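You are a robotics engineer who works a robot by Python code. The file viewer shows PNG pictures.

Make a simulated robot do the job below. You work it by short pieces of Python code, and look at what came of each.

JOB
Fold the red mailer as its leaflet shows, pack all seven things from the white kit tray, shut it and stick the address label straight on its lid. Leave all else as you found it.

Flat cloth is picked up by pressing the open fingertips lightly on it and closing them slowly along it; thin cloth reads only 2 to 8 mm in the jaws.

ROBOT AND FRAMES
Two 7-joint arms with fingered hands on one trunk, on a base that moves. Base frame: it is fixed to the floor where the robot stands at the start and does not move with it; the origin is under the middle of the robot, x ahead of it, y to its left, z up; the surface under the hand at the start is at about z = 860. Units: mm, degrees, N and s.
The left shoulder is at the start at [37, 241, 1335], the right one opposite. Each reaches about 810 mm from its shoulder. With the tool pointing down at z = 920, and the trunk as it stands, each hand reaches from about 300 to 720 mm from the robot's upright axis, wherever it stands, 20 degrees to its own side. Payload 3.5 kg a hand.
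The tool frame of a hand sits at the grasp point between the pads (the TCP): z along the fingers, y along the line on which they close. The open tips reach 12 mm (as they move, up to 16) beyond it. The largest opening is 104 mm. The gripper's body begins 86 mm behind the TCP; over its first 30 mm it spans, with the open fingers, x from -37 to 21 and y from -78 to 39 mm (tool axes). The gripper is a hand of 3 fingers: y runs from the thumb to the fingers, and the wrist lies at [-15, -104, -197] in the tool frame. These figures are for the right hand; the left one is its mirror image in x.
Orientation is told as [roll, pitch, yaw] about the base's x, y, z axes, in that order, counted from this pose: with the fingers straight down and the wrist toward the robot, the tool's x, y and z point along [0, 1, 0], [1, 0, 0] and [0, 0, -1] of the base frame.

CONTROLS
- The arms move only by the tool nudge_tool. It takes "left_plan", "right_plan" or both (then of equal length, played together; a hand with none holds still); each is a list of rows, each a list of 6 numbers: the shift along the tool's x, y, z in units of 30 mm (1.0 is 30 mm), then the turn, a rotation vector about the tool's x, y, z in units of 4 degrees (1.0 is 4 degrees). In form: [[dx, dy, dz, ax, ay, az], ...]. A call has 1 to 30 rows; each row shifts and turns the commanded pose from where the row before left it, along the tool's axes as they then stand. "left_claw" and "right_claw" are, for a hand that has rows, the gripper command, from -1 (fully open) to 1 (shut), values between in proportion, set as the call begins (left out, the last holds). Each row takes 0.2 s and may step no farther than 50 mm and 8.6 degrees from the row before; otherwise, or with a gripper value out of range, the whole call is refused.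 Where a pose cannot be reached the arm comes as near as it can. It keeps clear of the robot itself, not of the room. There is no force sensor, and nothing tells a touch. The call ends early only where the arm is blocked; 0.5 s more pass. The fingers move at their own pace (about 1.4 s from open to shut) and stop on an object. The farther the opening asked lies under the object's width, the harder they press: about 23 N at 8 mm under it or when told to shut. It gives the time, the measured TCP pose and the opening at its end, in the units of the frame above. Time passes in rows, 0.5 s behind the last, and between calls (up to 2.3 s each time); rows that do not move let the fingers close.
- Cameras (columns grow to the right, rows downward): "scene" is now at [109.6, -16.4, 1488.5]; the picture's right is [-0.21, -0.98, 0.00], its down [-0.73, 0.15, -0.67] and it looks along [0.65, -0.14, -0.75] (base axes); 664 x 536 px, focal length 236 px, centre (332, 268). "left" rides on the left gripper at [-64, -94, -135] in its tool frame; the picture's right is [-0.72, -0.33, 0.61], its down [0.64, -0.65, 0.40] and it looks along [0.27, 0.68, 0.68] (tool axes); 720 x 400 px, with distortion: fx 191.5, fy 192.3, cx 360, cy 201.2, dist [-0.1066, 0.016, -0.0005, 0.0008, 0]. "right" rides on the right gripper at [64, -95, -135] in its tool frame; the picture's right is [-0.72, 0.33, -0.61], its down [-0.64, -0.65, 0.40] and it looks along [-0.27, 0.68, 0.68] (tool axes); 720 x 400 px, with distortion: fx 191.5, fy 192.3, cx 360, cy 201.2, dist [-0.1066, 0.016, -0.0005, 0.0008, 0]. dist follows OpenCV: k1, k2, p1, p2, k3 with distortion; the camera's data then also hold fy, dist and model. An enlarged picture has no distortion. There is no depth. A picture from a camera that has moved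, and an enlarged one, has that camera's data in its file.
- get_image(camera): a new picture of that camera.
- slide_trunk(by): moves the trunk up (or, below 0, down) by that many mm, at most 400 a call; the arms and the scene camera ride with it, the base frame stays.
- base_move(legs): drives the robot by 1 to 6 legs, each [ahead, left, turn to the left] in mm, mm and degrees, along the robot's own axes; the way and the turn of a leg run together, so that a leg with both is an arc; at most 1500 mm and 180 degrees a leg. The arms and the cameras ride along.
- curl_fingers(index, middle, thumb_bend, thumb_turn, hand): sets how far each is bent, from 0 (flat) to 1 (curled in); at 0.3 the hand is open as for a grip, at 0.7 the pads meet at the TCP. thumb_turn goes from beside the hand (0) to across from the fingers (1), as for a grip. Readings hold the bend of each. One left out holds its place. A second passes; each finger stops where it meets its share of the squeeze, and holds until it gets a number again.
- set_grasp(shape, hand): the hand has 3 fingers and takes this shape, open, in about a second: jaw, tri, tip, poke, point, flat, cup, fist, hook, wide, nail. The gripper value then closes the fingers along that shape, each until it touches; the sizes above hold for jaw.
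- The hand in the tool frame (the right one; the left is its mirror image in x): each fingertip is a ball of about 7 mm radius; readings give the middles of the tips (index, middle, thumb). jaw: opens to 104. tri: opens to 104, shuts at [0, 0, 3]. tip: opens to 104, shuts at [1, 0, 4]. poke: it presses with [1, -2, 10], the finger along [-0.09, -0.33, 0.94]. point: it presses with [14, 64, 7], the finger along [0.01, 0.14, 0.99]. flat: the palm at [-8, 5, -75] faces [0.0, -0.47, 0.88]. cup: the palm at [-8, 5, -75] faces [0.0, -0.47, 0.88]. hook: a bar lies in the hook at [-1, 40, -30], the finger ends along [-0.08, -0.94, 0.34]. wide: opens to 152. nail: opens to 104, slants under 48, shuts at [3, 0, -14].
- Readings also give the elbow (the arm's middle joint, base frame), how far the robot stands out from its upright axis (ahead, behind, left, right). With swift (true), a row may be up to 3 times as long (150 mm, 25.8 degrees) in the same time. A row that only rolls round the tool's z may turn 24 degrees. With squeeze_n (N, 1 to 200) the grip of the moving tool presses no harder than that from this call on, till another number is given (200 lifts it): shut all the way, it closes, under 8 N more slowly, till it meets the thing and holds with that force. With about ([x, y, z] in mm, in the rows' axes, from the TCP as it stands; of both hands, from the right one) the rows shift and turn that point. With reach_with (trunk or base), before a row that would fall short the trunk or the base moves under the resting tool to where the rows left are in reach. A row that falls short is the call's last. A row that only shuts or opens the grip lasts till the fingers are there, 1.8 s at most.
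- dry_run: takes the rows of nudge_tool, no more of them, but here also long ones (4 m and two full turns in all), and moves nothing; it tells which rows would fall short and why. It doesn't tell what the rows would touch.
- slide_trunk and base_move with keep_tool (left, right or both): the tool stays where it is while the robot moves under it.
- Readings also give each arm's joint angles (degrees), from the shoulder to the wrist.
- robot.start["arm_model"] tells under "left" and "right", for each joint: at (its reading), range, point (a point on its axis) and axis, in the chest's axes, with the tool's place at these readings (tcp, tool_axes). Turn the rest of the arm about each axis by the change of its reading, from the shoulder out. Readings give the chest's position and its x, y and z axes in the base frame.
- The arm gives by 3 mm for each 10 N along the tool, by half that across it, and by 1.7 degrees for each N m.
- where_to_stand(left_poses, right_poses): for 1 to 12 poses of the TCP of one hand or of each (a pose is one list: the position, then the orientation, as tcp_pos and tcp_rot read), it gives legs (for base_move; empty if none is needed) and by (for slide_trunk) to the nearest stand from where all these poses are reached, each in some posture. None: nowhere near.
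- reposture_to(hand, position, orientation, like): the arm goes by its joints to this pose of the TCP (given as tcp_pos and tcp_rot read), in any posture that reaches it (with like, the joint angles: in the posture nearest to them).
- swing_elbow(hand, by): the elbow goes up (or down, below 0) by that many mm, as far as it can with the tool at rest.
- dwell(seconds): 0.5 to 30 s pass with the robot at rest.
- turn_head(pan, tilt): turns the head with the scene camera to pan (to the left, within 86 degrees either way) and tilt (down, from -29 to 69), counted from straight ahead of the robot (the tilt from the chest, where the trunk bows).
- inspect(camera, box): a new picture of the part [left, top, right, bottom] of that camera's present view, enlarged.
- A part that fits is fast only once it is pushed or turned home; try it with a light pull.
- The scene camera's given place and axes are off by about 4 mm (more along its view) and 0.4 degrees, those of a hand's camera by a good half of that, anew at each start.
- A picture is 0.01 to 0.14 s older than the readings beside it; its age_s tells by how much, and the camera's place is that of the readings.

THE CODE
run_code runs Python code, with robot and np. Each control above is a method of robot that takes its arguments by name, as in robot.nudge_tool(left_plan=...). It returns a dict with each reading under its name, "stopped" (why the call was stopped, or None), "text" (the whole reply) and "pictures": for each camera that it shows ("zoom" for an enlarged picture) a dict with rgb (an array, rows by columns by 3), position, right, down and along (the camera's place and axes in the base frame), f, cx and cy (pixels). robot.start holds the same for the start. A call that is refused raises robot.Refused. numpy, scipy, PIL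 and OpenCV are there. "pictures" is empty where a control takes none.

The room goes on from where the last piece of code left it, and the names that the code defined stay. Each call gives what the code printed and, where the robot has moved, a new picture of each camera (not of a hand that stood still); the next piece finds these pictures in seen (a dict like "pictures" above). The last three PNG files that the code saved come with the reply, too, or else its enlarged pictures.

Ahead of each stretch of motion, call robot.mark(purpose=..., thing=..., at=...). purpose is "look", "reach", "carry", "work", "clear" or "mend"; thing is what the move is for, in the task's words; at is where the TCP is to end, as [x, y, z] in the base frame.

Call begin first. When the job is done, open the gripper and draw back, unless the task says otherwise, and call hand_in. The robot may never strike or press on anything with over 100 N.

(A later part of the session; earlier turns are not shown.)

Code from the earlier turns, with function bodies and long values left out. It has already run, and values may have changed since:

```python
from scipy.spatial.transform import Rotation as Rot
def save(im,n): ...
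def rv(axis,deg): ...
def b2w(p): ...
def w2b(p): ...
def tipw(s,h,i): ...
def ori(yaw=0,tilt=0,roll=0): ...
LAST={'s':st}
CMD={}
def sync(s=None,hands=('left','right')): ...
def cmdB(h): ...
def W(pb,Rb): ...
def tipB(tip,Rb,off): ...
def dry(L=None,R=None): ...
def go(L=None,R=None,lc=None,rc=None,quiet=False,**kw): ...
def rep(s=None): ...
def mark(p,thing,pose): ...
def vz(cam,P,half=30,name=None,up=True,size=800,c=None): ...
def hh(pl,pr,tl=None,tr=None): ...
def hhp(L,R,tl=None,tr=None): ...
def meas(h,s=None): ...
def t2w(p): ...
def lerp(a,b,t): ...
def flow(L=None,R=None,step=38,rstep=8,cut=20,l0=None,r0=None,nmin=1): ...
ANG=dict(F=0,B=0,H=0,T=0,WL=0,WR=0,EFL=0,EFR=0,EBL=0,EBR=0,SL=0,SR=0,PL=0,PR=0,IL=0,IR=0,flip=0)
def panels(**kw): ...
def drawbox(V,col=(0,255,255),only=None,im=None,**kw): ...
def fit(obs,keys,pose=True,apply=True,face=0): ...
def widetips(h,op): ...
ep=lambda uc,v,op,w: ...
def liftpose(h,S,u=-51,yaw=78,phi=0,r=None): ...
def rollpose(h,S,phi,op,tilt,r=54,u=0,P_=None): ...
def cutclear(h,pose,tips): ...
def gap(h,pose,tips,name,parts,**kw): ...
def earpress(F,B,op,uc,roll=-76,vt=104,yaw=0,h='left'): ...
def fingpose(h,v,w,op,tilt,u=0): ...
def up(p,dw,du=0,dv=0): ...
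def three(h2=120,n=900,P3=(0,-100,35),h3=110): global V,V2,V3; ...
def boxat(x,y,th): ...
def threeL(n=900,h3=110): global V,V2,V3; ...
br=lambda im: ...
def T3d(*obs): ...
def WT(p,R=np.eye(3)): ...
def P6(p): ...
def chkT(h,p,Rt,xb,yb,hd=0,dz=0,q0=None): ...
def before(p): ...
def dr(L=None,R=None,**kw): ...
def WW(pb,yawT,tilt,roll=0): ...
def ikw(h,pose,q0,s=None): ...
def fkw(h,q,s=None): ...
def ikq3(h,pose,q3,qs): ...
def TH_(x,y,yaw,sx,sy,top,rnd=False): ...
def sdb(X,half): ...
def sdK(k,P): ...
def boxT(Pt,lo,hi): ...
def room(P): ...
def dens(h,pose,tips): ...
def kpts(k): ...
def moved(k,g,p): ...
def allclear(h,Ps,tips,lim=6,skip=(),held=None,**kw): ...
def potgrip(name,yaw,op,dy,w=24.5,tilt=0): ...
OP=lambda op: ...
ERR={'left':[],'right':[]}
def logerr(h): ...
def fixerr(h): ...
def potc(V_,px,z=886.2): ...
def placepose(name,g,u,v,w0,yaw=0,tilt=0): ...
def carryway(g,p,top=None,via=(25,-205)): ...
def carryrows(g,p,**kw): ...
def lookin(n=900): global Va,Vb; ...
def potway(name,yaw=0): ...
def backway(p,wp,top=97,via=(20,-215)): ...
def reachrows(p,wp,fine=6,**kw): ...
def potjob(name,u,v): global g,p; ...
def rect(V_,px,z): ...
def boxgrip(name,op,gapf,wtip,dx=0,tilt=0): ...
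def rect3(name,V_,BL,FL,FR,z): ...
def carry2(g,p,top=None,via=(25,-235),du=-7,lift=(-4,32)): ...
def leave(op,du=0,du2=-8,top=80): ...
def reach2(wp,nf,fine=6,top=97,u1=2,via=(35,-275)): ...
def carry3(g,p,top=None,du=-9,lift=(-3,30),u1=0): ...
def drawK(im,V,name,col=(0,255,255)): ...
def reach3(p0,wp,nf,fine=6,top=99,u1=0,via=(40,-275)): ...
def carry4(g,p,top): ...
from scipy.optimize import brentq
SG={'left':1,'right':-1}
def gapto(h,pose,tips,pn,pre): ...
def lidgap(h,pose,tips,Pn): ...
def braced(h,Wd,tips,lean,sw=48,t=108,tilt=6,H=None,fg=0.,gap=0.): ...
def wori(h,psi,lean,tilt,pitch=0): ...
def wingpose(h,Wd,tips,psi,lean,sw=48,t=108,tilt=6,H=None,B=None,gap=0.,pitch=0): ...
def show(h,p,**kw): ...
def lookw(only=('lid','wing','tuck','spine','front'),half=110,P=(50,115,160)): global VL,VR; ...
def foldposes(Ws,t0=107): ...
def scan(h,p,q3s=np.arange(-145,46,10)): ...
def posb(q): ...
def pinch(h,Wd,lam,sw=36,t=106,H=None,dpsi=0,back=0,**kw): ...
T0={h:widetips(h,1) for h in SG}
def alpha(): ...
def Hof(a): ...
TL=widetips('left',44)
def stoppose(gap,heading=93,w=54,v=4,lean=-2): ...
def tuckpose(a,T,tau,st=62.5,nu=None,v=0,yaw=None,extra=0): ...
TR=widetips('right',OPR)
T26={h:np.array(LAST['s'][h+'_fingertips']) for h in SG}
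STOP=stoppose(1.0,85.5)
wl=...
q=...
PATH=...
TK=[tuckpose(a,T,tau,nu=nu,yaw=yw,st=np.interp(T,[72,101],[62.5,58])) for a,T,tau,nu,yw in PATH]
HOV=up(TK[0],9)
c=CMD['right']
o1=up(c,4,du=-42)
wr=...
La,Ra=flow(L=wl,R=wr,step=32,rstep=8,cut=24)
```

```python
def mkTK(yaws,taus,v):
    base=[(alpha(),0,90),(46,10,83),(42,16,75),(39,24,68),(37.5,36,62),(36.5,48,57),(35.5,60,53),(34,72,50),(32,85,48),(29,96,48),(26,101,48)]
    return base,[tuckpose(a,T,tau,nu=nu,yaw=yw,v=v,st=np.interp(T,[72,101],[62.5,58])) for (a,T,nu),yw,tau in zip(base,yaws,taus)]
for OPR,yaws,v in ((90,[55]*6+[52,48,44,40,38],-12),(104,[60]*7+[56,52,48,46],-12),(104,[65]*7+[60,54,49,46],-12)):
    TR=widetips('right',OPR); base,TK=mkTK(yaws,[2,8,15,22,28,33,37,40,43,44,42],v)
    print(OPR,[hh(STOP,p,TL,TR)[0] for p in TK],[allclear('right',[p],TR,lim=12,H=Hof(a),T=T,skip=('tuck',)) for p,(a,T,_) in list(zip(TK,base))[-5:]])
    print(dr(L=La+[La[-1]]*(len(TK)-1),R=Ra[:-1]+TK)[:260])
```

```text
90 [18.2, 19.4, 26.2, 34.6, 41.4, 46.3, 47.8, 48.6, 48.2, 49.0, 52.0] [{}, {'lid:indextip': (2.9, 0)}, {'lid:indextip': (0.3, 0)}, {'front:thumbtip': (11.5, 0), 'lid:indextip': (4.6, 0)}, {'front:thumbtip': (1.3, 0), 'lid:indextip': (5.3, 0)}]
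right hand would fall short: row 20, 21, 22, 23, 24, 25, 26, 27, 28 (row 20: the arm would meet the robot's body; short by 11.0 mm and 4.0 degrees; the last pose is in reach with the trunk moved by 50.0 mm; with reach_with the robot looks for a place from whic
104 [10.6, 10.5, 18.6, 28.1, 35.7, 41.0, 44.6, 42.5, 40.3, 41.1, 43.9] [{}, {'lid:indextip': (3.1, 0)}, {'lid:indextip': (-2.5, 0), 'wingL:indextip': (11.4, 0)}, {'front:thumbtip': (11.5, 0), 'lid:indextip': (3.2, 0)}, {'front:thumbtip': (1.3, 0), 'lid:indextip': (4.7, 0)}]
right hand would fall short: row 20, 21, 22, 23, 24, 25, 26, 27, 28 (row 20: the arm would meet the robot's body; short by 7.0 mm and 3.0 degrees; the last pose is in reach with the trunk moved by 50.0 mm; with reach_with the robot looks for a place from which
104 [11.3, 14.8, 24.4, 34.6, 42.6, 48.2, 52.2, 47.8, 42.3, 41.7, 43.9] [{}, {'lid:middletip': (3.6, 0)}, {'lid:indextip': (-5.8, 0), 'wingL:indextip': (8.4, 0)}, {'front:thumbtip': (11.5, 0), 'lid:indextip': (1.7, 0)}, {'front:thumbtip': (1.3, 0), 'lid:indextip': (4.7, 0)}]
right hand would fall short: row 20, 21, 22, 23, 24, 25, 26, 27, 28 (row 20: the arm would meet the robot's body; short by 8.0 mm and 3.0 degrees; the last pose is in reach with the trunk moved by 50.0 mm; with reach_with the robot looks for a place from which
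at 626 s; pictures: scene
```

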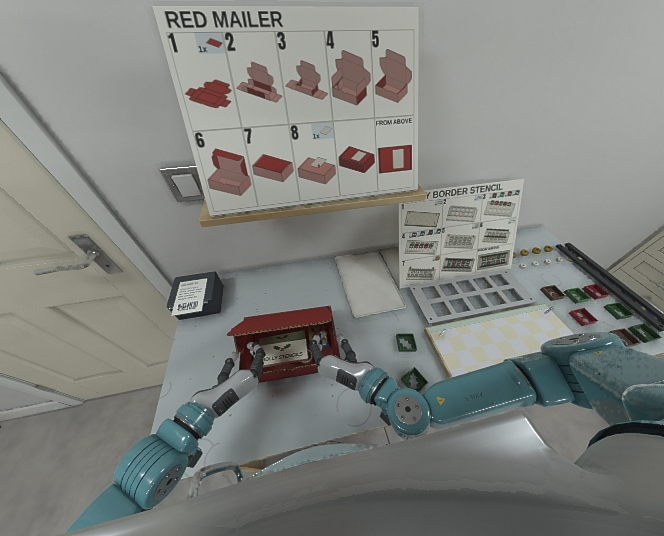

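```python
bx,by,bh=LAST['s']['robot x, y, heading']; B0=np.array([bx,by,0.])
def eq(P,ahead,left,turn,dz=0):
    "poses as seen from the present stand, if the robot had moved"
    Q=rv([0,0,1],turn); B1=B0+rv([0,0,1],bh)@np.array([ahead,left,0.])+[0,0,dz]
    return [(B0+Q.T@(p-B1),Q.T@R) for p,R in P]
OPR=70; TR=widetips('right',OPR); base,TK=mkTK([36,35,34,33,32,30,28,26,25,25,25],[2,9,17,24,30,35,39,42,44,44,42],0)
LBpick=lambda yw:WT((360,236,77),ori(yw,60)); LBput=lambda yw:W(np.array([-45,-20,92.]),ori(yw,50))
thinp=lambda P,n:[P[i] for i in np.unique(np.linspace(0,len(P)-1,n).round().astype(int))]
for st in ((0,0,0,80),(-60,0,-10,0),(-80,0,-14,0),(-80,-20,-12,0),(-100,0,-18,0),(-100,-20,-16,0)):
    print(st)
    print('  R',dr(R=eq(thinp(Ra,10)[:-1]+TK,*st))[:150])
    print('  L',dr(L=eq(thinp(La,12)+[up(STOP,0,du=8)],*st))[:150])
    for yw in (0,-20): print('  lab',yw,dr(L=eq([La[1],WT((250,236,110),ori(yw,60)),LBpick(yw),WT((250,200,130),ori(yw,60)),LBput(yw)],*st))[:150])
```

```text
(0, 0, 0, 80)
  R right hand would fall short: row 12, 13, 14, 15, 16, 17, 18, 19, 20 (row 12: the arm would meet the robot's body; short by 7.0 mm and 3.0 degrees; ano
  L every row is in reach
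  lab 0 every row is in reach
  lab -20 left hand would fall short: row 5 (row 5: the arm would meet the robot's body; short by 42.0 mm and 2.0 degrees; another posture of the arm reaches th
(-60, 0, -10, 0)
  R right hand would fall short: row 14, 15, 16, 17, 18, 19, 20 (row 14: the arm would meet the robot's body; short by 9.0 mm and 3.0 degrees; another pos
  L every row is in reach
  lab 0 every row is in reach
  lab -20 left hand would fall short: row 5 (row 5: the arm would meet the robot's body; short by 32.0 mm and 1.0 degrees; another posture of the arm reaches th
(-80, 0, -14, 0)
  R every row is in reach
  L every row is in reach
  lab 0 every row is in reach
  lab -20 left hand would fall short: row 5 (row 5: the arm would meet the robot's body; short by 36.0 mm and 1.0 degrees; another posture of the arm reaches th
(-80, -20, -12, 0)
  R every row is in reach
  L every row is in reach
  lab 0 every row is in reach
  lab -20 every row is in reach
(-100, 0, -18, 0)
  R every row is in reach
  L every row is in reach
  lab 0 every row is in reach
  lab -20 left hand would fall short: row 5 (row 5: the arm would meet the robot's body; short by 36.0 mm and 1.0 degrees; another posture of the arm reaches th
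(-100, -20, -16, 0)
  R every row is in reach
  L every row is in reach
  lab 0 every row is in reach
  lab -20 every row is in reach
at 626 s; pictures: scene
```

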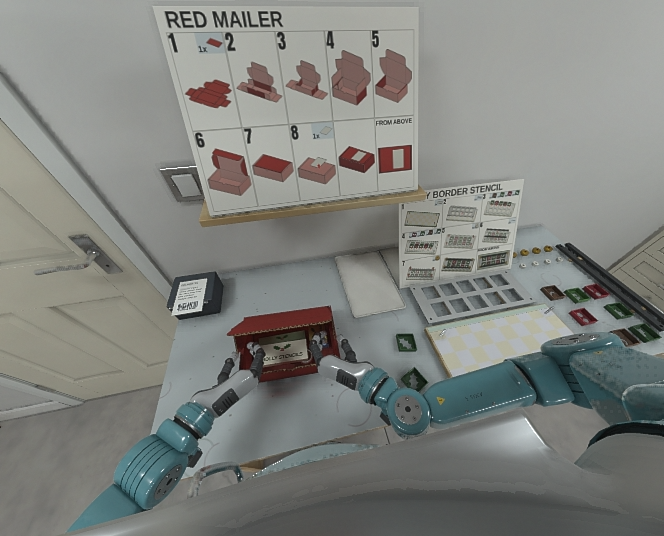

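```python
def fwd(P,ahead,left,turn):
    Q=rv([0,0,1],turn); B1=B0+rv([0,0,1],bh)@np.array([ahead,left,0.]); return [(B1+Q@(p-B0),Q@R) for p,R in P]
way=[(-10*i,0,0) for i in range(7)]+[(-60-40*f,-20*f,-16*f) for f in np.linspace(.1,1,10)]
for h in SG:
    P=[fwd([meas(h)],*w_)[0] for w_ in way]; print(h,w2b(P[-1][0]).round(0),allclear(h,P,T26[h],lim=15))
mark('clear',"the lid's two wings; room for the tuck flap",fwd([meas('right')],*way[-1])[0])
s=robot.base_move(legs=[[-60,0,0],[-40,-20,-16]]); LAST['s']=s; sync(); rep(s); print(s['robot x, y, heading'],s['stopped'])
VS=vz('scene',b2w(np.array([0,0,110.])),210,size=1400)
save(drawbox(VS,only=('lid','wing','tuck','back','spine','front')),'b.png')
```

```text
left [-109.  -28.   99.] {'wingL:thumbtip': (8.5, 0), 'spineL:thumbtip': (14.4, 3)}
right [-163. -221.   99.] {'wingR:thumbtip': (7.0, 0), 'spineR:thumbtip': (14.2, 0), 'wingR:middletip': (14.0, 2)}
t 628.0 stopped None
L B [-112.   -20.4  100.6] rpy [ 67.2  -9.3 -99.1] err [0. 0. 0.] [0. 0. 0.] w 26.0 wide [0.62, 0.61, 0.59, 1.0] q [ -22   32  -26  122 -163    7  109]
   tips [[-5.8, 17.7, 3.2], [10.9, 19.0, 4.3], [0.2, -21.2, 2.0]] B [[-114.2, -38.9, 97.0], [-106.7, -38.9, 111.9], [-106.8, -0.2, 96.6]]
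R B [-164.5 -213.8   98.4] rpy [-67.1  -9.   68.6] err [0. 0. 0.] [0. 0. 0.] w 25.3 wide [0.61, 0.61, 0.6, 1.0] q [ 32  44 -98 121 -60 -56  30]
   tips [[7.8, 18.7, 4.6], [-10.4, 18.4, 4.0], [-0.4, -19.8, 2.9]] B [[-156.1, -195.8, 92.5], [-151.1, -200.9, 109.2], [-168.9, -233.0, 94.6]]
[121.2, -190.7, -22.5] None
at 628 s; pictures: scene, right, left, b.png
```

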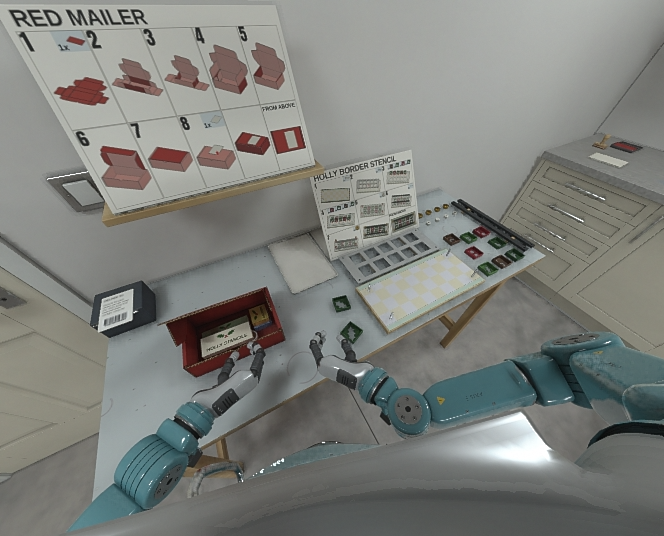

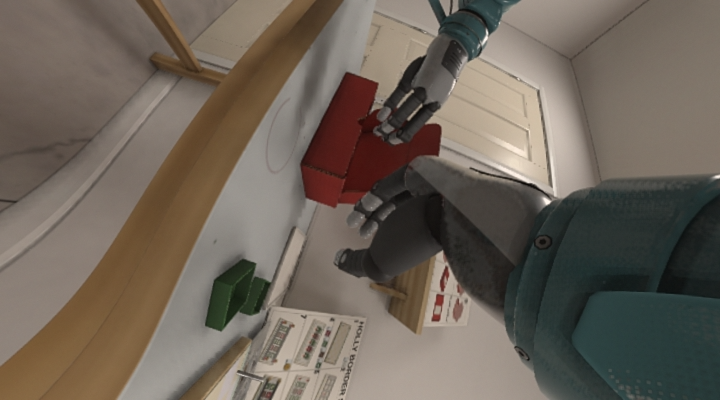

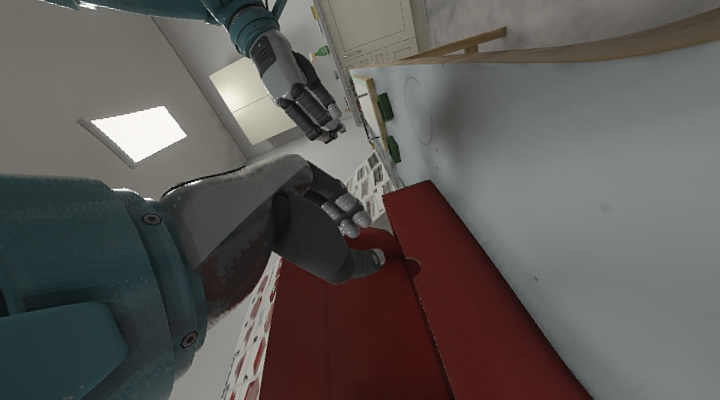

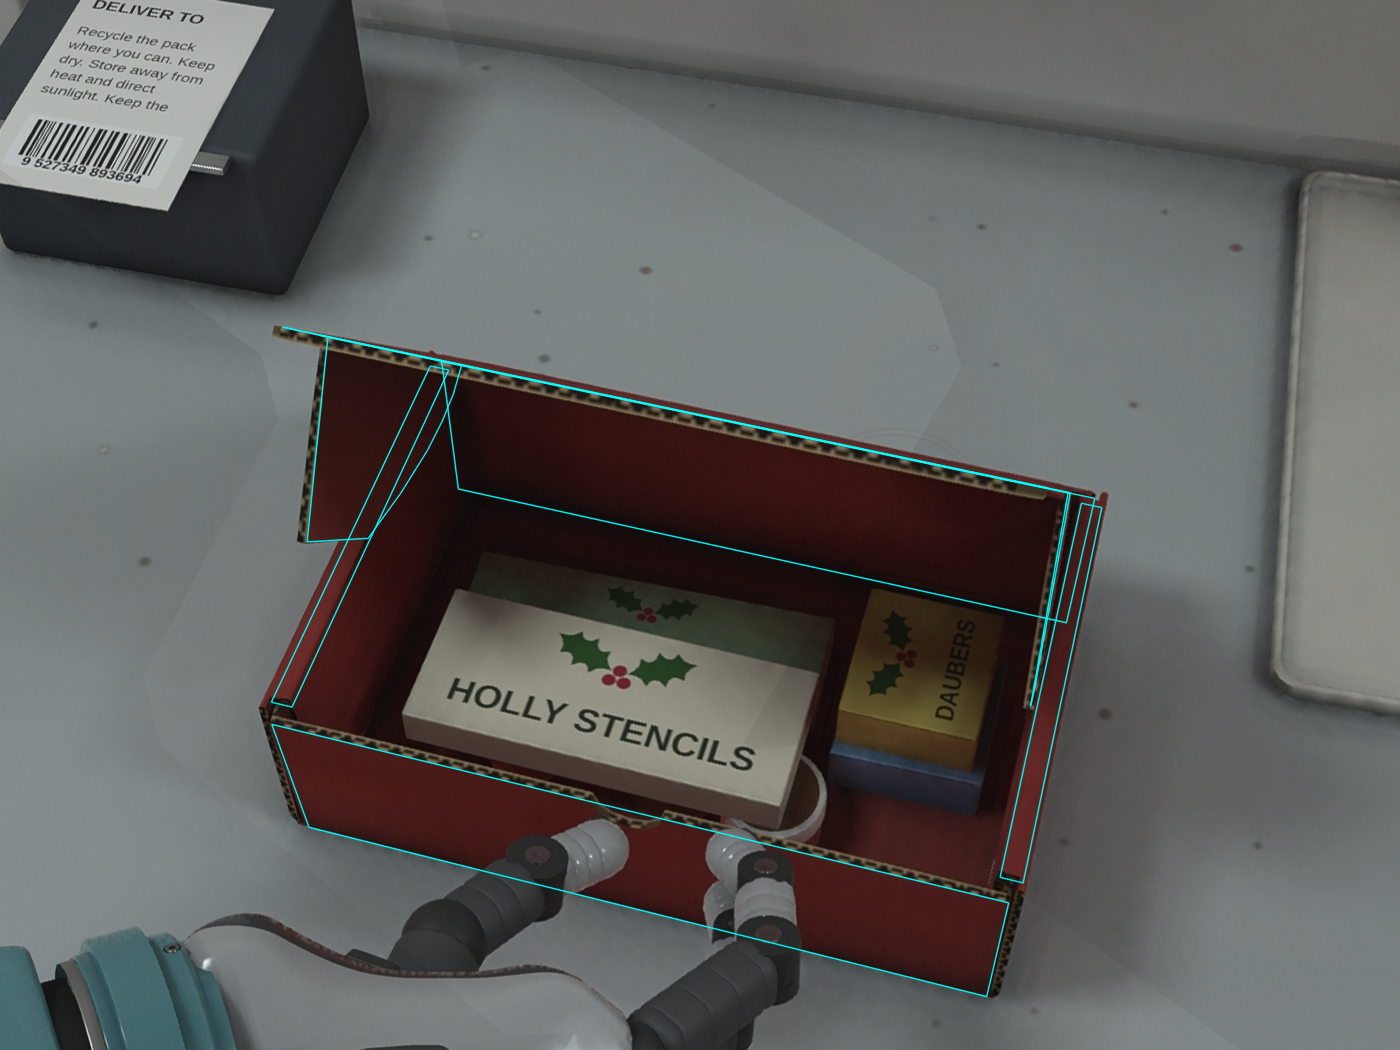

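```python
HOV=up(TK[0],9)
c=CMD['left']
wl=[(b2w(np.array([-112,150,108.])),lerp(c,STOP,.3)[1]),(b2w(np.array([-40,190,98.])),lerp(c,STOP,.55)[1]),(b2w(np.array([50,188,82.])),lerp(c,STOP,.85)[1]),(b2w(np.array([110,165,70.])),STOP[1]),up(STOP,6,du=17,dv=45),up(STOP,1,du=8,dv=3),STOP]
c=CMD['right']
wr=[(b2w(np.array([-95,-165,215.])),lerp(c,HOV,.55)[1]),(b2w(np.array([-40,-90,272.])),lerp(c,HOV,.9)[1]),up(HOV,14,dv=-18),HOV]
La,Ra=flow(L=wl,R=wr,step=38,rstep=8,cut=30)
print(len(La),[w2b(p[0]).round(0).tolist() for p in La])
print(allclear('left',La[:-1],TL,lim=16),allclear('right',Ra,TR,lim=16),hhp(La,Ra,TL,TR),[hh(STOP,p,TL,TR)[0] for p in TK])
print(dr(L=La,R=Ra)); print(dr(R=thinp(Ra,12)+TK))
```

```text
15 [[-112.0, 18.0, 102.0], [-112.0, 55.0, 104.0], [-112.0, 93.0, 106.0], [-111.0, 131.0, 107.0], [-90.0, 162.0, 105.0], [-57.0, 180.0, 100.0], [-24.0, 189.0, 95.0], [11.0, 189.0, 89.0], [46.0, 186.0, 83.0], [82.0, 176.0, 76.0], [107.0, 150.0, 70.0], [108.0, 112.0, 67.0], [107.0, 74.0, 65.0], [103.0, 37.0, 62.0], [89.0, 4.0, 58.0]]
{'outerL:index': (13.9, 9), 'spineL:index': (15.2, 9), 'back:thumbtip': (15.4, 13), 'lid:thumbtip': (15.7, 13)} {'tuck:indextip': (8.3, 7), 'tuck:thumbtip': (8.0, 14)} (35.5, 'cam', 'indextip', 14) [29.3, 31.4, 38.3, 45.9, 51.5, 55.5, 57.4, 58.3, 57.5, 57.9, 60.8]
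every row is in reach
every row is in reach
at 628 s; pictures: scene
```

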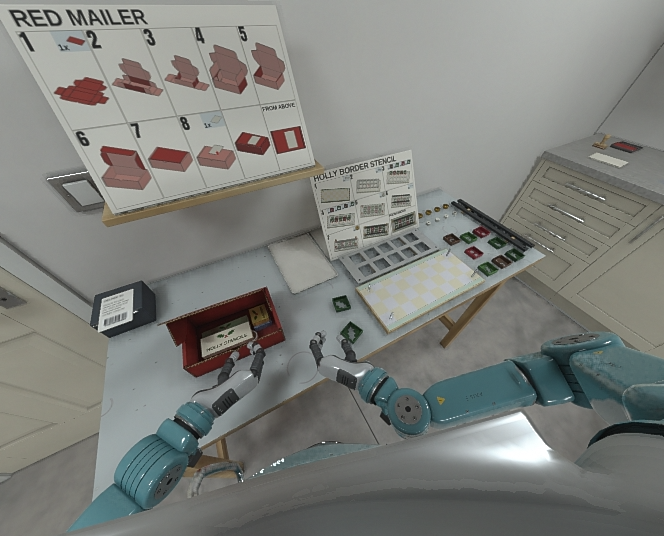

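```python
LabS=vz('scene',t2w(np.array([405,236,76.])),90,size=1000)
wr[0]=(b2w(np.array([-100,-178,236.])),wr[0][1]); wl2=wl[:-2]+[up(STOP,1,du=7,dv=2)]
La,Ra=flow(L=wl2,R=wr[:-1]+[up(HOV,5)],step=38,rstep=8,cut=30); La+=[STOP]; Ra+=[HOV]
print(allclear('left',La[:-1],TL,lim=16),allclear('right',Ra,TR,lim=16),dr(L=La,R=Ra))
mark('reach',"the lid's tuck flap; left hand as a stop behind the mailer",HOV)
s=go(L=La,R=Ra,lc=OP(44),rc=OP(70))
for h in SG: ERR[h].clear(); logerr(h)
th=tipw(s,'right',2)
VR=vz('right',th+[0,0,-8],60,size=900); VL=vz('left',b2w(np.array([80,5,62.])),70,size=900)
save(np.hstack([drawbox(VL,only=('lid','back')),drawbox(VR,only=('lid','tuck'))]),'a.png')
```

```text
{'outerL:index': (15.4, 9), 'spineL:index': (16.0, 9), 'back:thumbtip': (8.1, 14), 'lid:thumbtip': (8.3, 14)} {'tuck:thumbtip': (8.0, 15)} every row is in reach
t 632.7 stopped None
L B [87.7  3.5 56.8] rpy [ -1.9   0.2 -85.6] err [-1.4 -0.5 -1.2] [ 0.1 -0.1 -0.1] w 44.1 wide [0.53, 0.53, 0.52, 1.0] q [  51   23  -41   50 -102   70  112]
   tips [[-5.4, 28.6, 4.7], [10.9, 29.0, 3.8], [0.2, -29.7, 1.4]] B [[84.4, -25.4, 52.2], [100.7, -24.6, 52.5], [85.6, 33.1, 55.5]]
R B [-23.   25.9 252.9] rpy [-1.1 -1.7 35.9] err [-1.4  0.9  1.2] [ 0.1 -0.  -0.1] w 67.6 wide [0.43, 0.43, 0.44, 0.99] q [ 77  -8 -77  80  48 -71  37]
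   tips [[5.9, 42.6, 3.8], [-11.6, 41.7, 3.5], [0.0, -43.4, 2.6]] B [[8.1, 55.6, 250.3], [17.6, 40.9, 250.9], [-58.1, 0.4, 249.0]]
at 633 s; pictures: scene, right, left, a.png
```

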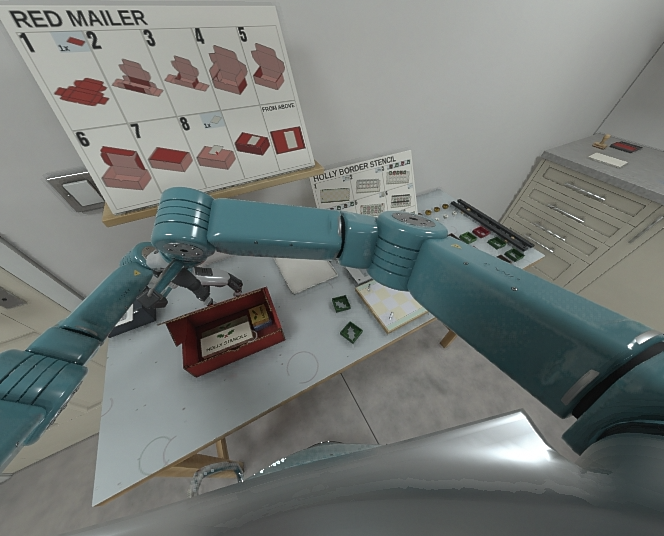

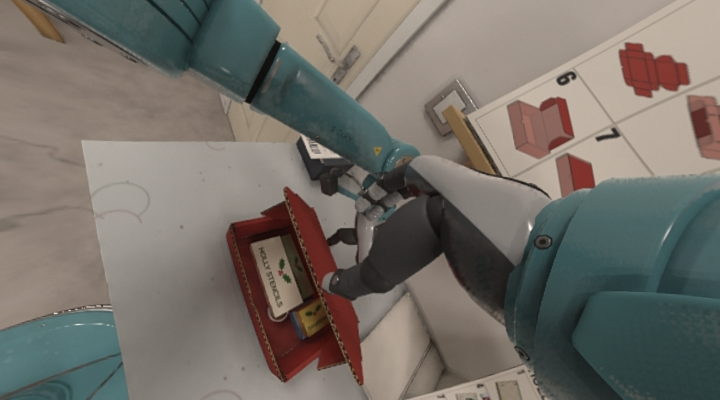

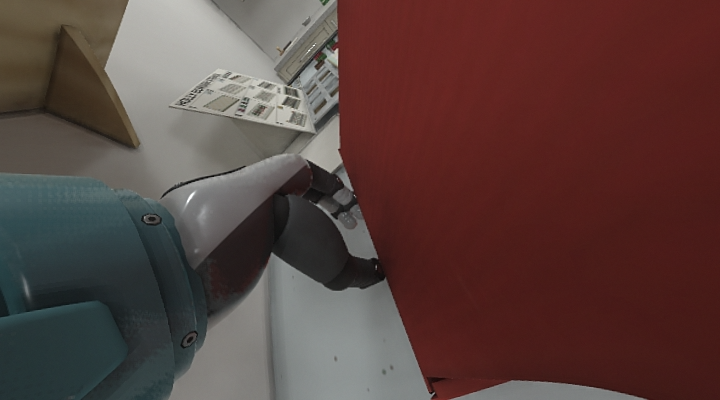

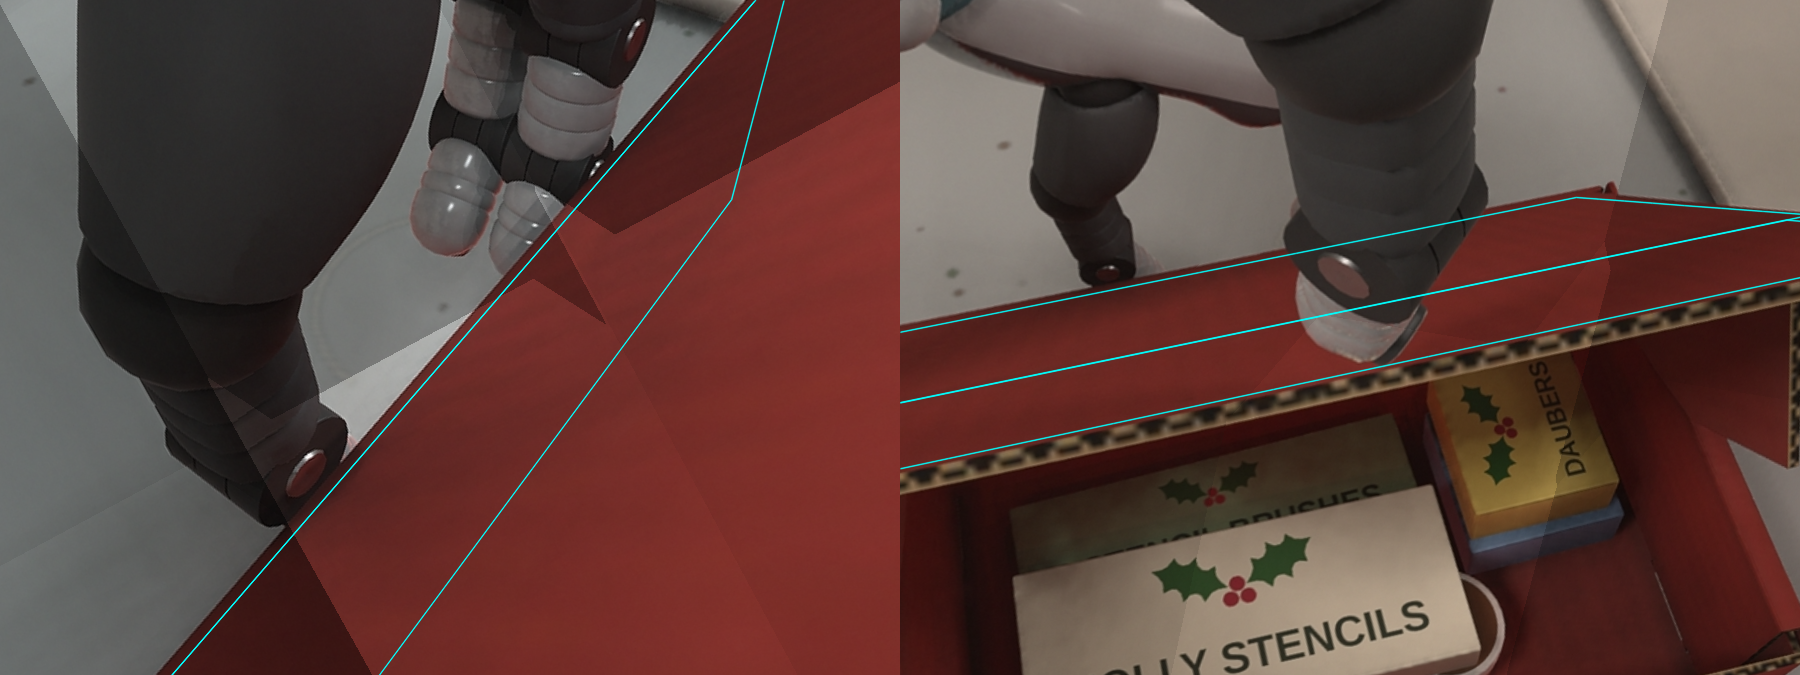

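```python
ANG['H']+=0.6; TR=np.array(LAST['s']['right_fingertips']); print(fixerr('right'))
PATH=[(alpha(),0,-4,86,36),(47,8,3,79,36),(44,14,10.5,71,35),(41.5,20,18,63,34),(39.5,27,25,56,33),(38,35,31.5,50,32),(37,44,37,44,30),(36,54,40,41,28),(35,64,42,40,27),(33.5,75,43,39,26),(31.5,86,44,38,25),(29,95,44,38,25),(26.5,101,42,40,25)]
def mk(PATH): return [tuckpose(a,T,tau,nu=nu,yaw=yw,st=np.interp(T,[83,101],[62.5,59.5]),extra=-np.interp(T,[0,20],[0.3,2.5])) for a,T,tau,nu,yw in PATH]
TK=mk(PATH); first=[lerp(CMD['right'],TK[0],.6)]
print(dr(R=first+TK)); print([w2b(p[0]+p[1]@TR[2]).round(0).tolist() for p in TK],[hh(CMD['left'],p,TL,TR)[0] for p in TK])
mark('work',"fold the lid's tuck flap",TK[-1])
s=go(R=first+TK[:6]); ANG.update(H=Hof(38),T=35)
def lookt(half=75,name='a.png'):
    global VR,VS
    th=tipw(LAST['s'],'right',2)
    VR=vz('right',th+[0,0,-8],half,size=900); VS=vz('scene',b2w(np.array([-30,0,100.])),170,size=900)
    save(np.hstack([drawbox(VS,only=('lid','tuck','wing','front')),drawbox(VR,only=('lid','tuck','wing','front'))]),name)
lookt(110)
```

```text
[-1.2  1.1  1.2]
every row is in reach
[[-58.0, 0.0, 236.0], [-72.0, 0.0, 223.0], [-84.0, -0.0, 209.0], [-93.0, 0.0, 195.0], [-100.0, -0.0, 181.0], [-104.0, 0.0, 168.0], [-106.0, 0.0, 155.0], [-106.0, -0.0, 141.0], [-103.0, 0.0, 127.0], [-97.0, 0.0, 113.0], [-90.0, -0.0, 99.0], [-82.0, -0.0, 88.0], [-77.0, -0.0, 79.0]] [24.1, 26.4, 31.4, 37.7, 44.4, 50.5, 55.4, 57.7, 57.8, 57.2, 57.0, 57.4, 59.1]
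t 634.6 stopped None
L B [87.7  3.9 57. ] rpy [ -2.    0.2 -85.7] err [-1.3 -0.1 -1. ] [ 0.   0.  -0.2] w 43.4 wide [0.53, 0.53, 0.52, 1.0] q [  51   23  -40   50 -102   70  112]
   tips [[-7.2, 29.3, 4.7], [10.9, 29.0, 3.8], [0.2, -29.7, 1.4]] B [[82.6, -25.9, 52.5], [100.7, -24.2, 52.7], [85.6, 33.5, 55.7]]
R B [-73.5  22.6 189.8] rpy [-17.9 -26.3  36.1] err [ 0.9 -0.4  0.5] [ 0.1  0.  -0.1] w 67.6 wide [0.43, 0.43, 0.44, 1.0] q [ 62  -2 -96 104  -5 -76  63]
   tips [[5.9, 42.6, 3.8], [-11.6, 41.7, 3.5], [-1.8, -38.9, 3.5]] B [[-43.4, 50.1, 203.8], [-36.3, 34.8, 208.5], [-99.0, 0.5, 170.1]]
at 635 s; pictures: scene, right, a.png
```

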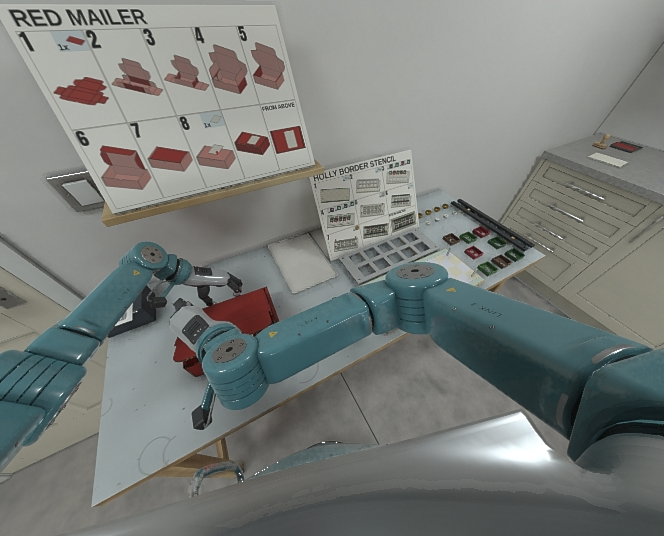

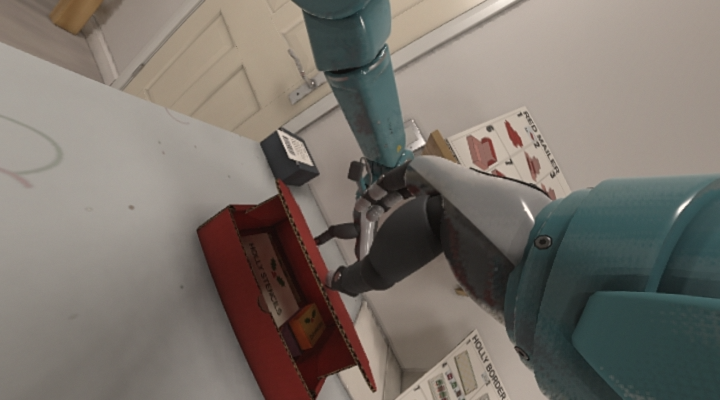

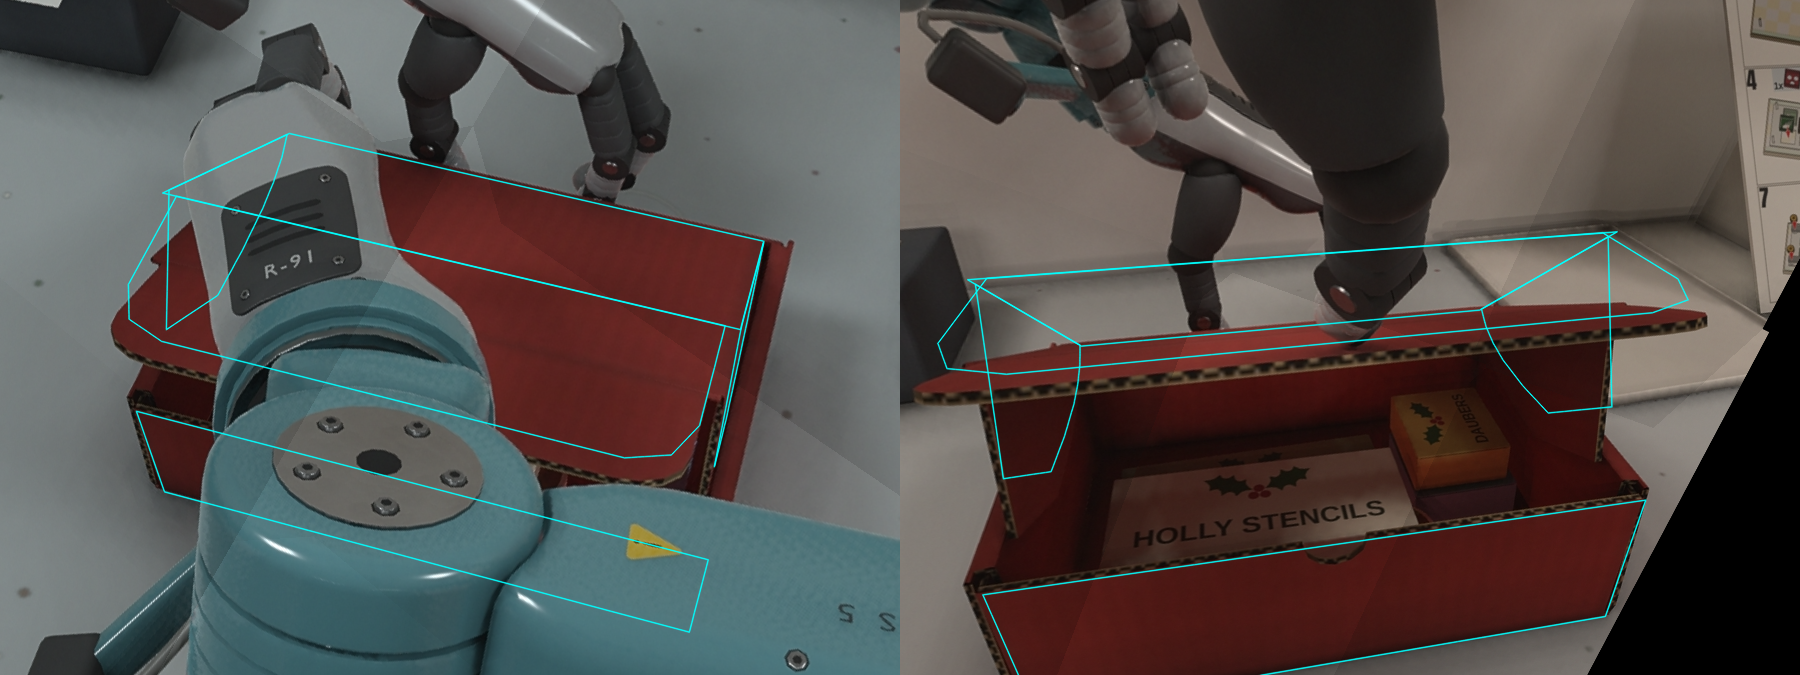

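```python
ANG.update(H=Hof(29.5),T=13)
fit([(VS,'lid',(144,104.6,-1.5),(152,261)),(VR,'lid',(144,104.6,-1.5),(152,346)),(VR,'lid',(144,-104.6,-1.5),(724,303)),(VR,'wingL',(59.5,117.5),(111,536)),(VR,'wingR',(59.5,117.5),(700,460)),(VS,'tuck',(62.5,79),(143,358)),(VR,'tuck',(62.5,-79),(765,325))],['H','T'],pose=False)
print(alpha()); A1,T1=alpha(),ANG['T']
T10=widetips('right',10)
def cornerpose(a,T,rel,fg=0.,tg=0.,yaw=10,tips=None,v=0):
    "fingertips on the flap's outer face (gap fg), thumb before its edge (gap tg); rel = flap slope + hand tilt"
    tips=T10 if tips is None else tips
    pn=panels(H=Hof(a),T=T)['tuck']; (o,d,ax,n),_=pn; tau=rel-(a-T); Rb=rv([0,1,0],-tau)@ori(yaw,0)
    hf=min((Rb@t_)@(-n) for t_ in tips[:2])
    f=lambda s_:W(o+s_*d+v*ax-n*(1.5+7.3+fg-hf),Rb)
    s_=brentq(lambda x:gapto('right',f(x),tips,pn,('thumb',))[0]-tg,57,90) if tg>-6 else None
    p=f(s_); Pb=[w2b(p[0]+p[1]@t_)-o for t_ in tips]
    return p,tau,[(round(float(q@d),1),round(float(-q@n),1)) for q in Pb]
for a,T,rel,fg,tg in ((50,2,42,10,5),(44,6,38,0,1),(40,12,35,-.5,-1),(38,30,34,-1.5,-3),(36,50,32,-2,-3.5),(34,72,28,-2.5,-3.5)):
    p,tau,inf=cornerpose(a,T,rel,fg,tg); print(a,T,round(tau),w2b(p[0]).round(0),inf,allclear('right',[p],T10,lim=15,H=Hof(a),T=T),hh(CMD['left'],p,TL,T10)[0])
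```

```text
shift [0. 0. 0.] {'H': 63.1, 'T': 2.6} res [ 2.  21.8  0.4  2.5  1.1  2.6  1.6]
27.55539351222488
50 2 -6 [-53.  -0. 242.] [(57.9, 18.8), (55.3, 20.4), (75.9, 3.7)] {'tuck:thumbtip': (5.0, 0)} 78.4
44 6 0 [-76.   0. 214.] [(52.4, 8.8), (49.7, 10.3), (71.4, -5.1)] {'tuck:indextip': (-0.0, 0)} 83.2
40 12 7 [-87.  -0. 196.] [(49.7, 8.3), (47.0, 9.6), (69.5, -4.5)] {'tuck:thumbtip': (-1.0, 0)} 89.1
38 30 26 [-96.   0. 172.] [(46.8, 7.3), (44.0, 8.6), (66.7, -5.2)] {'tuck:thumbtip': (-3.0, 0)} 100.3
36 50 46 [-99.   0. 145.] [(45.8, 6.8), (43.0, 8.0), (66.2, -5.0)] {'tuck:thumbtip': (-3.5, 0)} 110.9
34 72 66 [-93.   0. 119.] [(45.8, 6.3), (42.9, 7.3), (66.9, -4.0)] {'tuck:thumbtip': (-3.5, 0)} 119.9
at 635 s; pictures: none, as the robot has not moved
```

```python
TRc=np.array(LAST['s']['right_fingertips'])
def tpinch(a,T,tau,st=51,back=0,v=0,off=0):
    (o,d,ax,n),_=panels(H=Hof(a),T=T)['tuck']; Rb=ori(0,tau)
    return tipB(o+st*d+v*ax-off*n-back*Rb[:,2],Rb,[0,0,3.5])
c=CMD['right']; cb=cmdB('right'); PRE=tpinch(48.5,2,66,back=36)
thp=lambda P,R:tipB(P,R,TR[2])
w1=thp((-95,0,183),lerp(cb,(cb[0],ori(0,66)),.4)[1]); w2=thp((-92,0,196),lerp(cb,(cb[0],ori(0,66)),.75)[1]); w3=thp((-114,0,200),ori(0,66))
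_,Ra=flow(R=[w1,w2,w3],step=16,rstep=7,cut=4)
print(len(Ra),[w2b(p[0]+p[1]@TR[2]).round(0).tolist() for p in Ra],w2b(PRE[0]+PRE[1]@TR[2]).round(0))
print([allclear('right',Ra[-1:],TR,lim=15,H=Hof(a),T=2) for a in (36,40,44,50)])
PP2=[(48.5,2,66,51),(46,9,74,51),(44,18,81,51),(43,28,84,51),(42,38,84,51),(41.5,48,82,52),(41,58,79,55),(40,68,76,58),(39,78,73,61),(38,88,70,63),(37,98,68,63)]
TQ=[tpinch(a,T,tau,st) for a,T,tau,st in PP2]
for p,(a,T,tau,st) in zip(TQ,PP2): print(a,T,w2b(p[0]).round(0),'wrist',w2b(p[0]+p[1]@[-15,-104,-197]).round(0),allclear('right',[p],T0['right'],lim=25,H=Hof(a),T=T,skip=('tuck',)))
print(dr(R=Ra+TQ))
q=np.array(LAST['s']['right_joint angles'])
for p in Ra[1::2]+TQ[::2]: q=ikw('right',p,q)[0]; print(q.round(0))
```

```text
7 [[-101.0, -0.0, 173.0], [-98.0, -0.0, 179.0], [-95.0, -0.0, 184.0], [-94.0, -0.0, 189.0], [-93.0, -0.0, 195.0], [-102.0, 0.0, 198.0], [-114.0, 0.0, 200.0]] [-107.    0.  191.]
[{'tuck:thumbtip': (13.8, 0)}, {}, {}, {}]
48.5 2 [-59.   0. 217.] wrist [-281.  -15.  202.] {}
46 9 [-70.   0. 206.] wrist [-288.  -15.  160.] {}
44 18 [-78.   0. 193.] wrist [-289.  -15.  122.] {}
43 28 [-83.   0. 182.] wrist [-290.  -15.   99.] {}
42 38 [-87.   0. 171.] wrist [-294.  -15.   88.] {}
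41.5 48 [-88.   0. 161.] wrist [-298.  -15.   85.] {}
41 58 [-90.   0. 150.] wrist [-303.  -15.   85.] {}
40 68 [-90.  -0. 137.] wrist [-307.  -15.   83.] {}
39 78 [-88.  -0. 124.] wrist [-307.  -15.   82.] {}
38 88 [-83.   0. 112.] wrist [-303.  -15.   82.] {}
37 98 [-74.  -0. 103.] wrist [-296.  -15.   81.] {'front:thumbtip': (15.7, 0)}
right hand would fall short: row 6, 7 (row 6: the arm would meet the robot's body; short by 9.0 mm and 4.0 degrees; the last pose is in reach with the trunk moved by -50.0 mm; with reach_with the robot looks for a place from which the rows are in reach)
[ 58.  -2. -99. 105. -22. -81.  72.]
[  55.   -3. -102.  103.  -37.  -87.   81.]
[  51.   -5. -106.  100.  -51.  -96.   88.]
[  49.   -8. -107.   88.  -56.  -94.   98.]
[  45.  -12. -117.   70.  -69. -101.  111.]
[  41.  -14. -119.   61.  -72. -102.  117.]
[  39.  -14. -119.   62.  -70. -100.  117.]
[  38.  -13. -118.   61.  -66.  -97.  117.]
[  38.  -14. -116.   59.  -63.  -93.  119.]
at 635 s; pictures: scene
```

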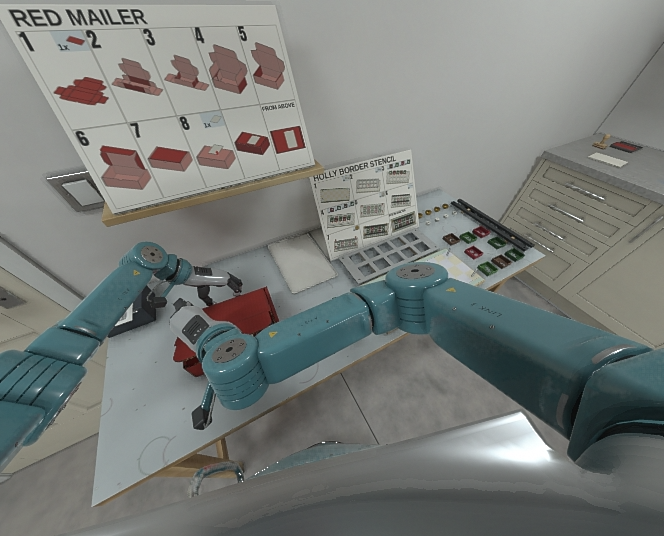

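```python
def tori(tau,psi): 
    R_=ori(0,tau); return Rot.from_rotvec(R_[:,1]*np.radians(psi)).as_matrix()@R_
PSI=18
def tpinch(a,T,tau,st=51,back=0,v=0,off=0,psi=None):
    (o,d,ax,n),_=panels(H=Hof(a),T=T)['tuck']; Rb=tori(tau,PSI if psi is None else psi)
    return tipB(o+st*d+v*ax-off*n-back*Rb[:,2],Rb,[0,0,3.5])
Rn=tori(66,PSI)
w1=thp((-95,0,183),lerp(cb,(cb[0],Rn),.4)[1]); w2=thp((-92,0,196),lerp(cb,(cb[0],Rn),.8)[1]); w3=thp((-108,-4,199),Rn)
_,Ra=flow(R=[w1,w2,w3],step=16,rstep=7,cut=4)
print(len(Ra),[w2b(p[0]+p[1]@TR[2]).round(0).tolist() for p in Ra])
print([allclear('right',Ra[-1:],TR,lim=15,H=Hof(a),T=2) for a in (36,38,40,44,50)])
TQ=[tpinch(a,T,tau,st) for a,T,tau,st in PP2]
print(dr(R=Ra+TQ))
q=np.array(LAST['s']['right_joint angles'])
for p in Ra[1::2]+TQ[::2]: q=ikw('right',p,q)[0]; print(q.round(0))
```

```text
7 [[-101.0, -0.0, 173.0], [-98.0, -0.0, 178.0], [-95.0, -0.0, 184.0], [-94.0, -0.0, 188.0], [-93.0, -0.0, 193.0], [-97.0, -1.0, 197.0], [-108.0, -4.0, 199.0]]
[{'tuck:thumbtip': (8.2, 0)}, {'tuck:thumbtip': (9.6, 0)}, {'tuck:thumbtip': (13.5, 0)}, {}, {}]
every row is in reach
[ 58.   2. -98. 107. -21. -74.  73.]
[  54.    4. -100.  107.  -38.  -74.   85.]
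[  51.    5. -103.  106.  -54.  -77.   98.]
[  49.    4. -104.   95.  -63.  -76.  111.]
[  46.   -0. -113.   79.  -80.  -85.  123.]
[  43.   -3. -115.   71.  -84.  -88.  128.]
[  41.   -2. -115.   71.  -82.  -86.  128.]
[  40.   -2. -114.   71.  -78.  -83.  129.]
[  40.   -3. -113.   68.  -74.  -79.  131.]
at 635 s; pictures: scene
```

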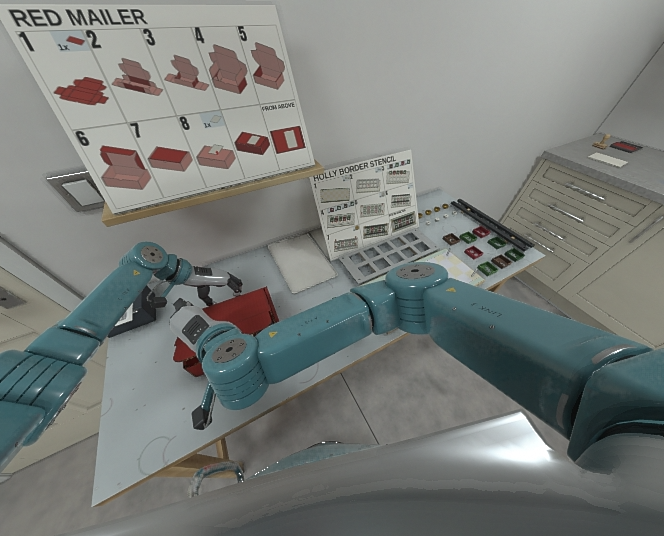

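```python
mark('mend',"new hold on the lid's tuck flap",TQ[0])
s=go(R=Ra); ANG.update(H=Hof(48),T=1.5); ERR['right'].clear(); logerr('right')
VR=vz('right',b2w(np.array([-40,0,160.])),150,size=900); VS=vz('scene',b2w(np.array([-20,0,130.])),190,size=900)
save(np.hstack([drawbox(VS,only=('lid','tuck','wing','front')),drawbox(VR,only=('lid','tuck','wing','front'))]),'a.png')
```

```text
t 636.6 stopped None
L B [87.8  3.8 56.8] rpy [ -2.    0.2 -85.7] err [-1.3 -0.2 -1.2] [ 0.   0.  -0.2] w 44.7 wide [0.53, 0.53, 0.52, 1.0] q [  51   23  -40   50 -102   70  112]
   tips [[-6.0, 29.6, 4.0], [10.9, 29.0, 3.8], [0.2, -29.7, 1.4]] B [[83.9, -26.2, 52.9], [100.7, -24.3, 52.5], [85.7, 33.4, 55.5]]
R B [-91.7  -7.  240.6] rpy [ 18.6 -66.3  -0.6] err [ 0.9 -2.2  0.9] [ 0.2 -0.3 -0. ] w 66.8 wide [0.43, 0.43, 0.45, 0.99] q [  45    7 -102  105  -65  -77  103]
   tips [[5.9, 42.6, 3.8], [-11.6, 41.7, 3.5], [0.2, -43.3, 1.9]] B [[-73.0, -0.4, 278.9], [-68.7, -17.1, 276.0], [-107.6, -6.1, 200.3]]
at 637 s; pictures: scene, right, a.png
```

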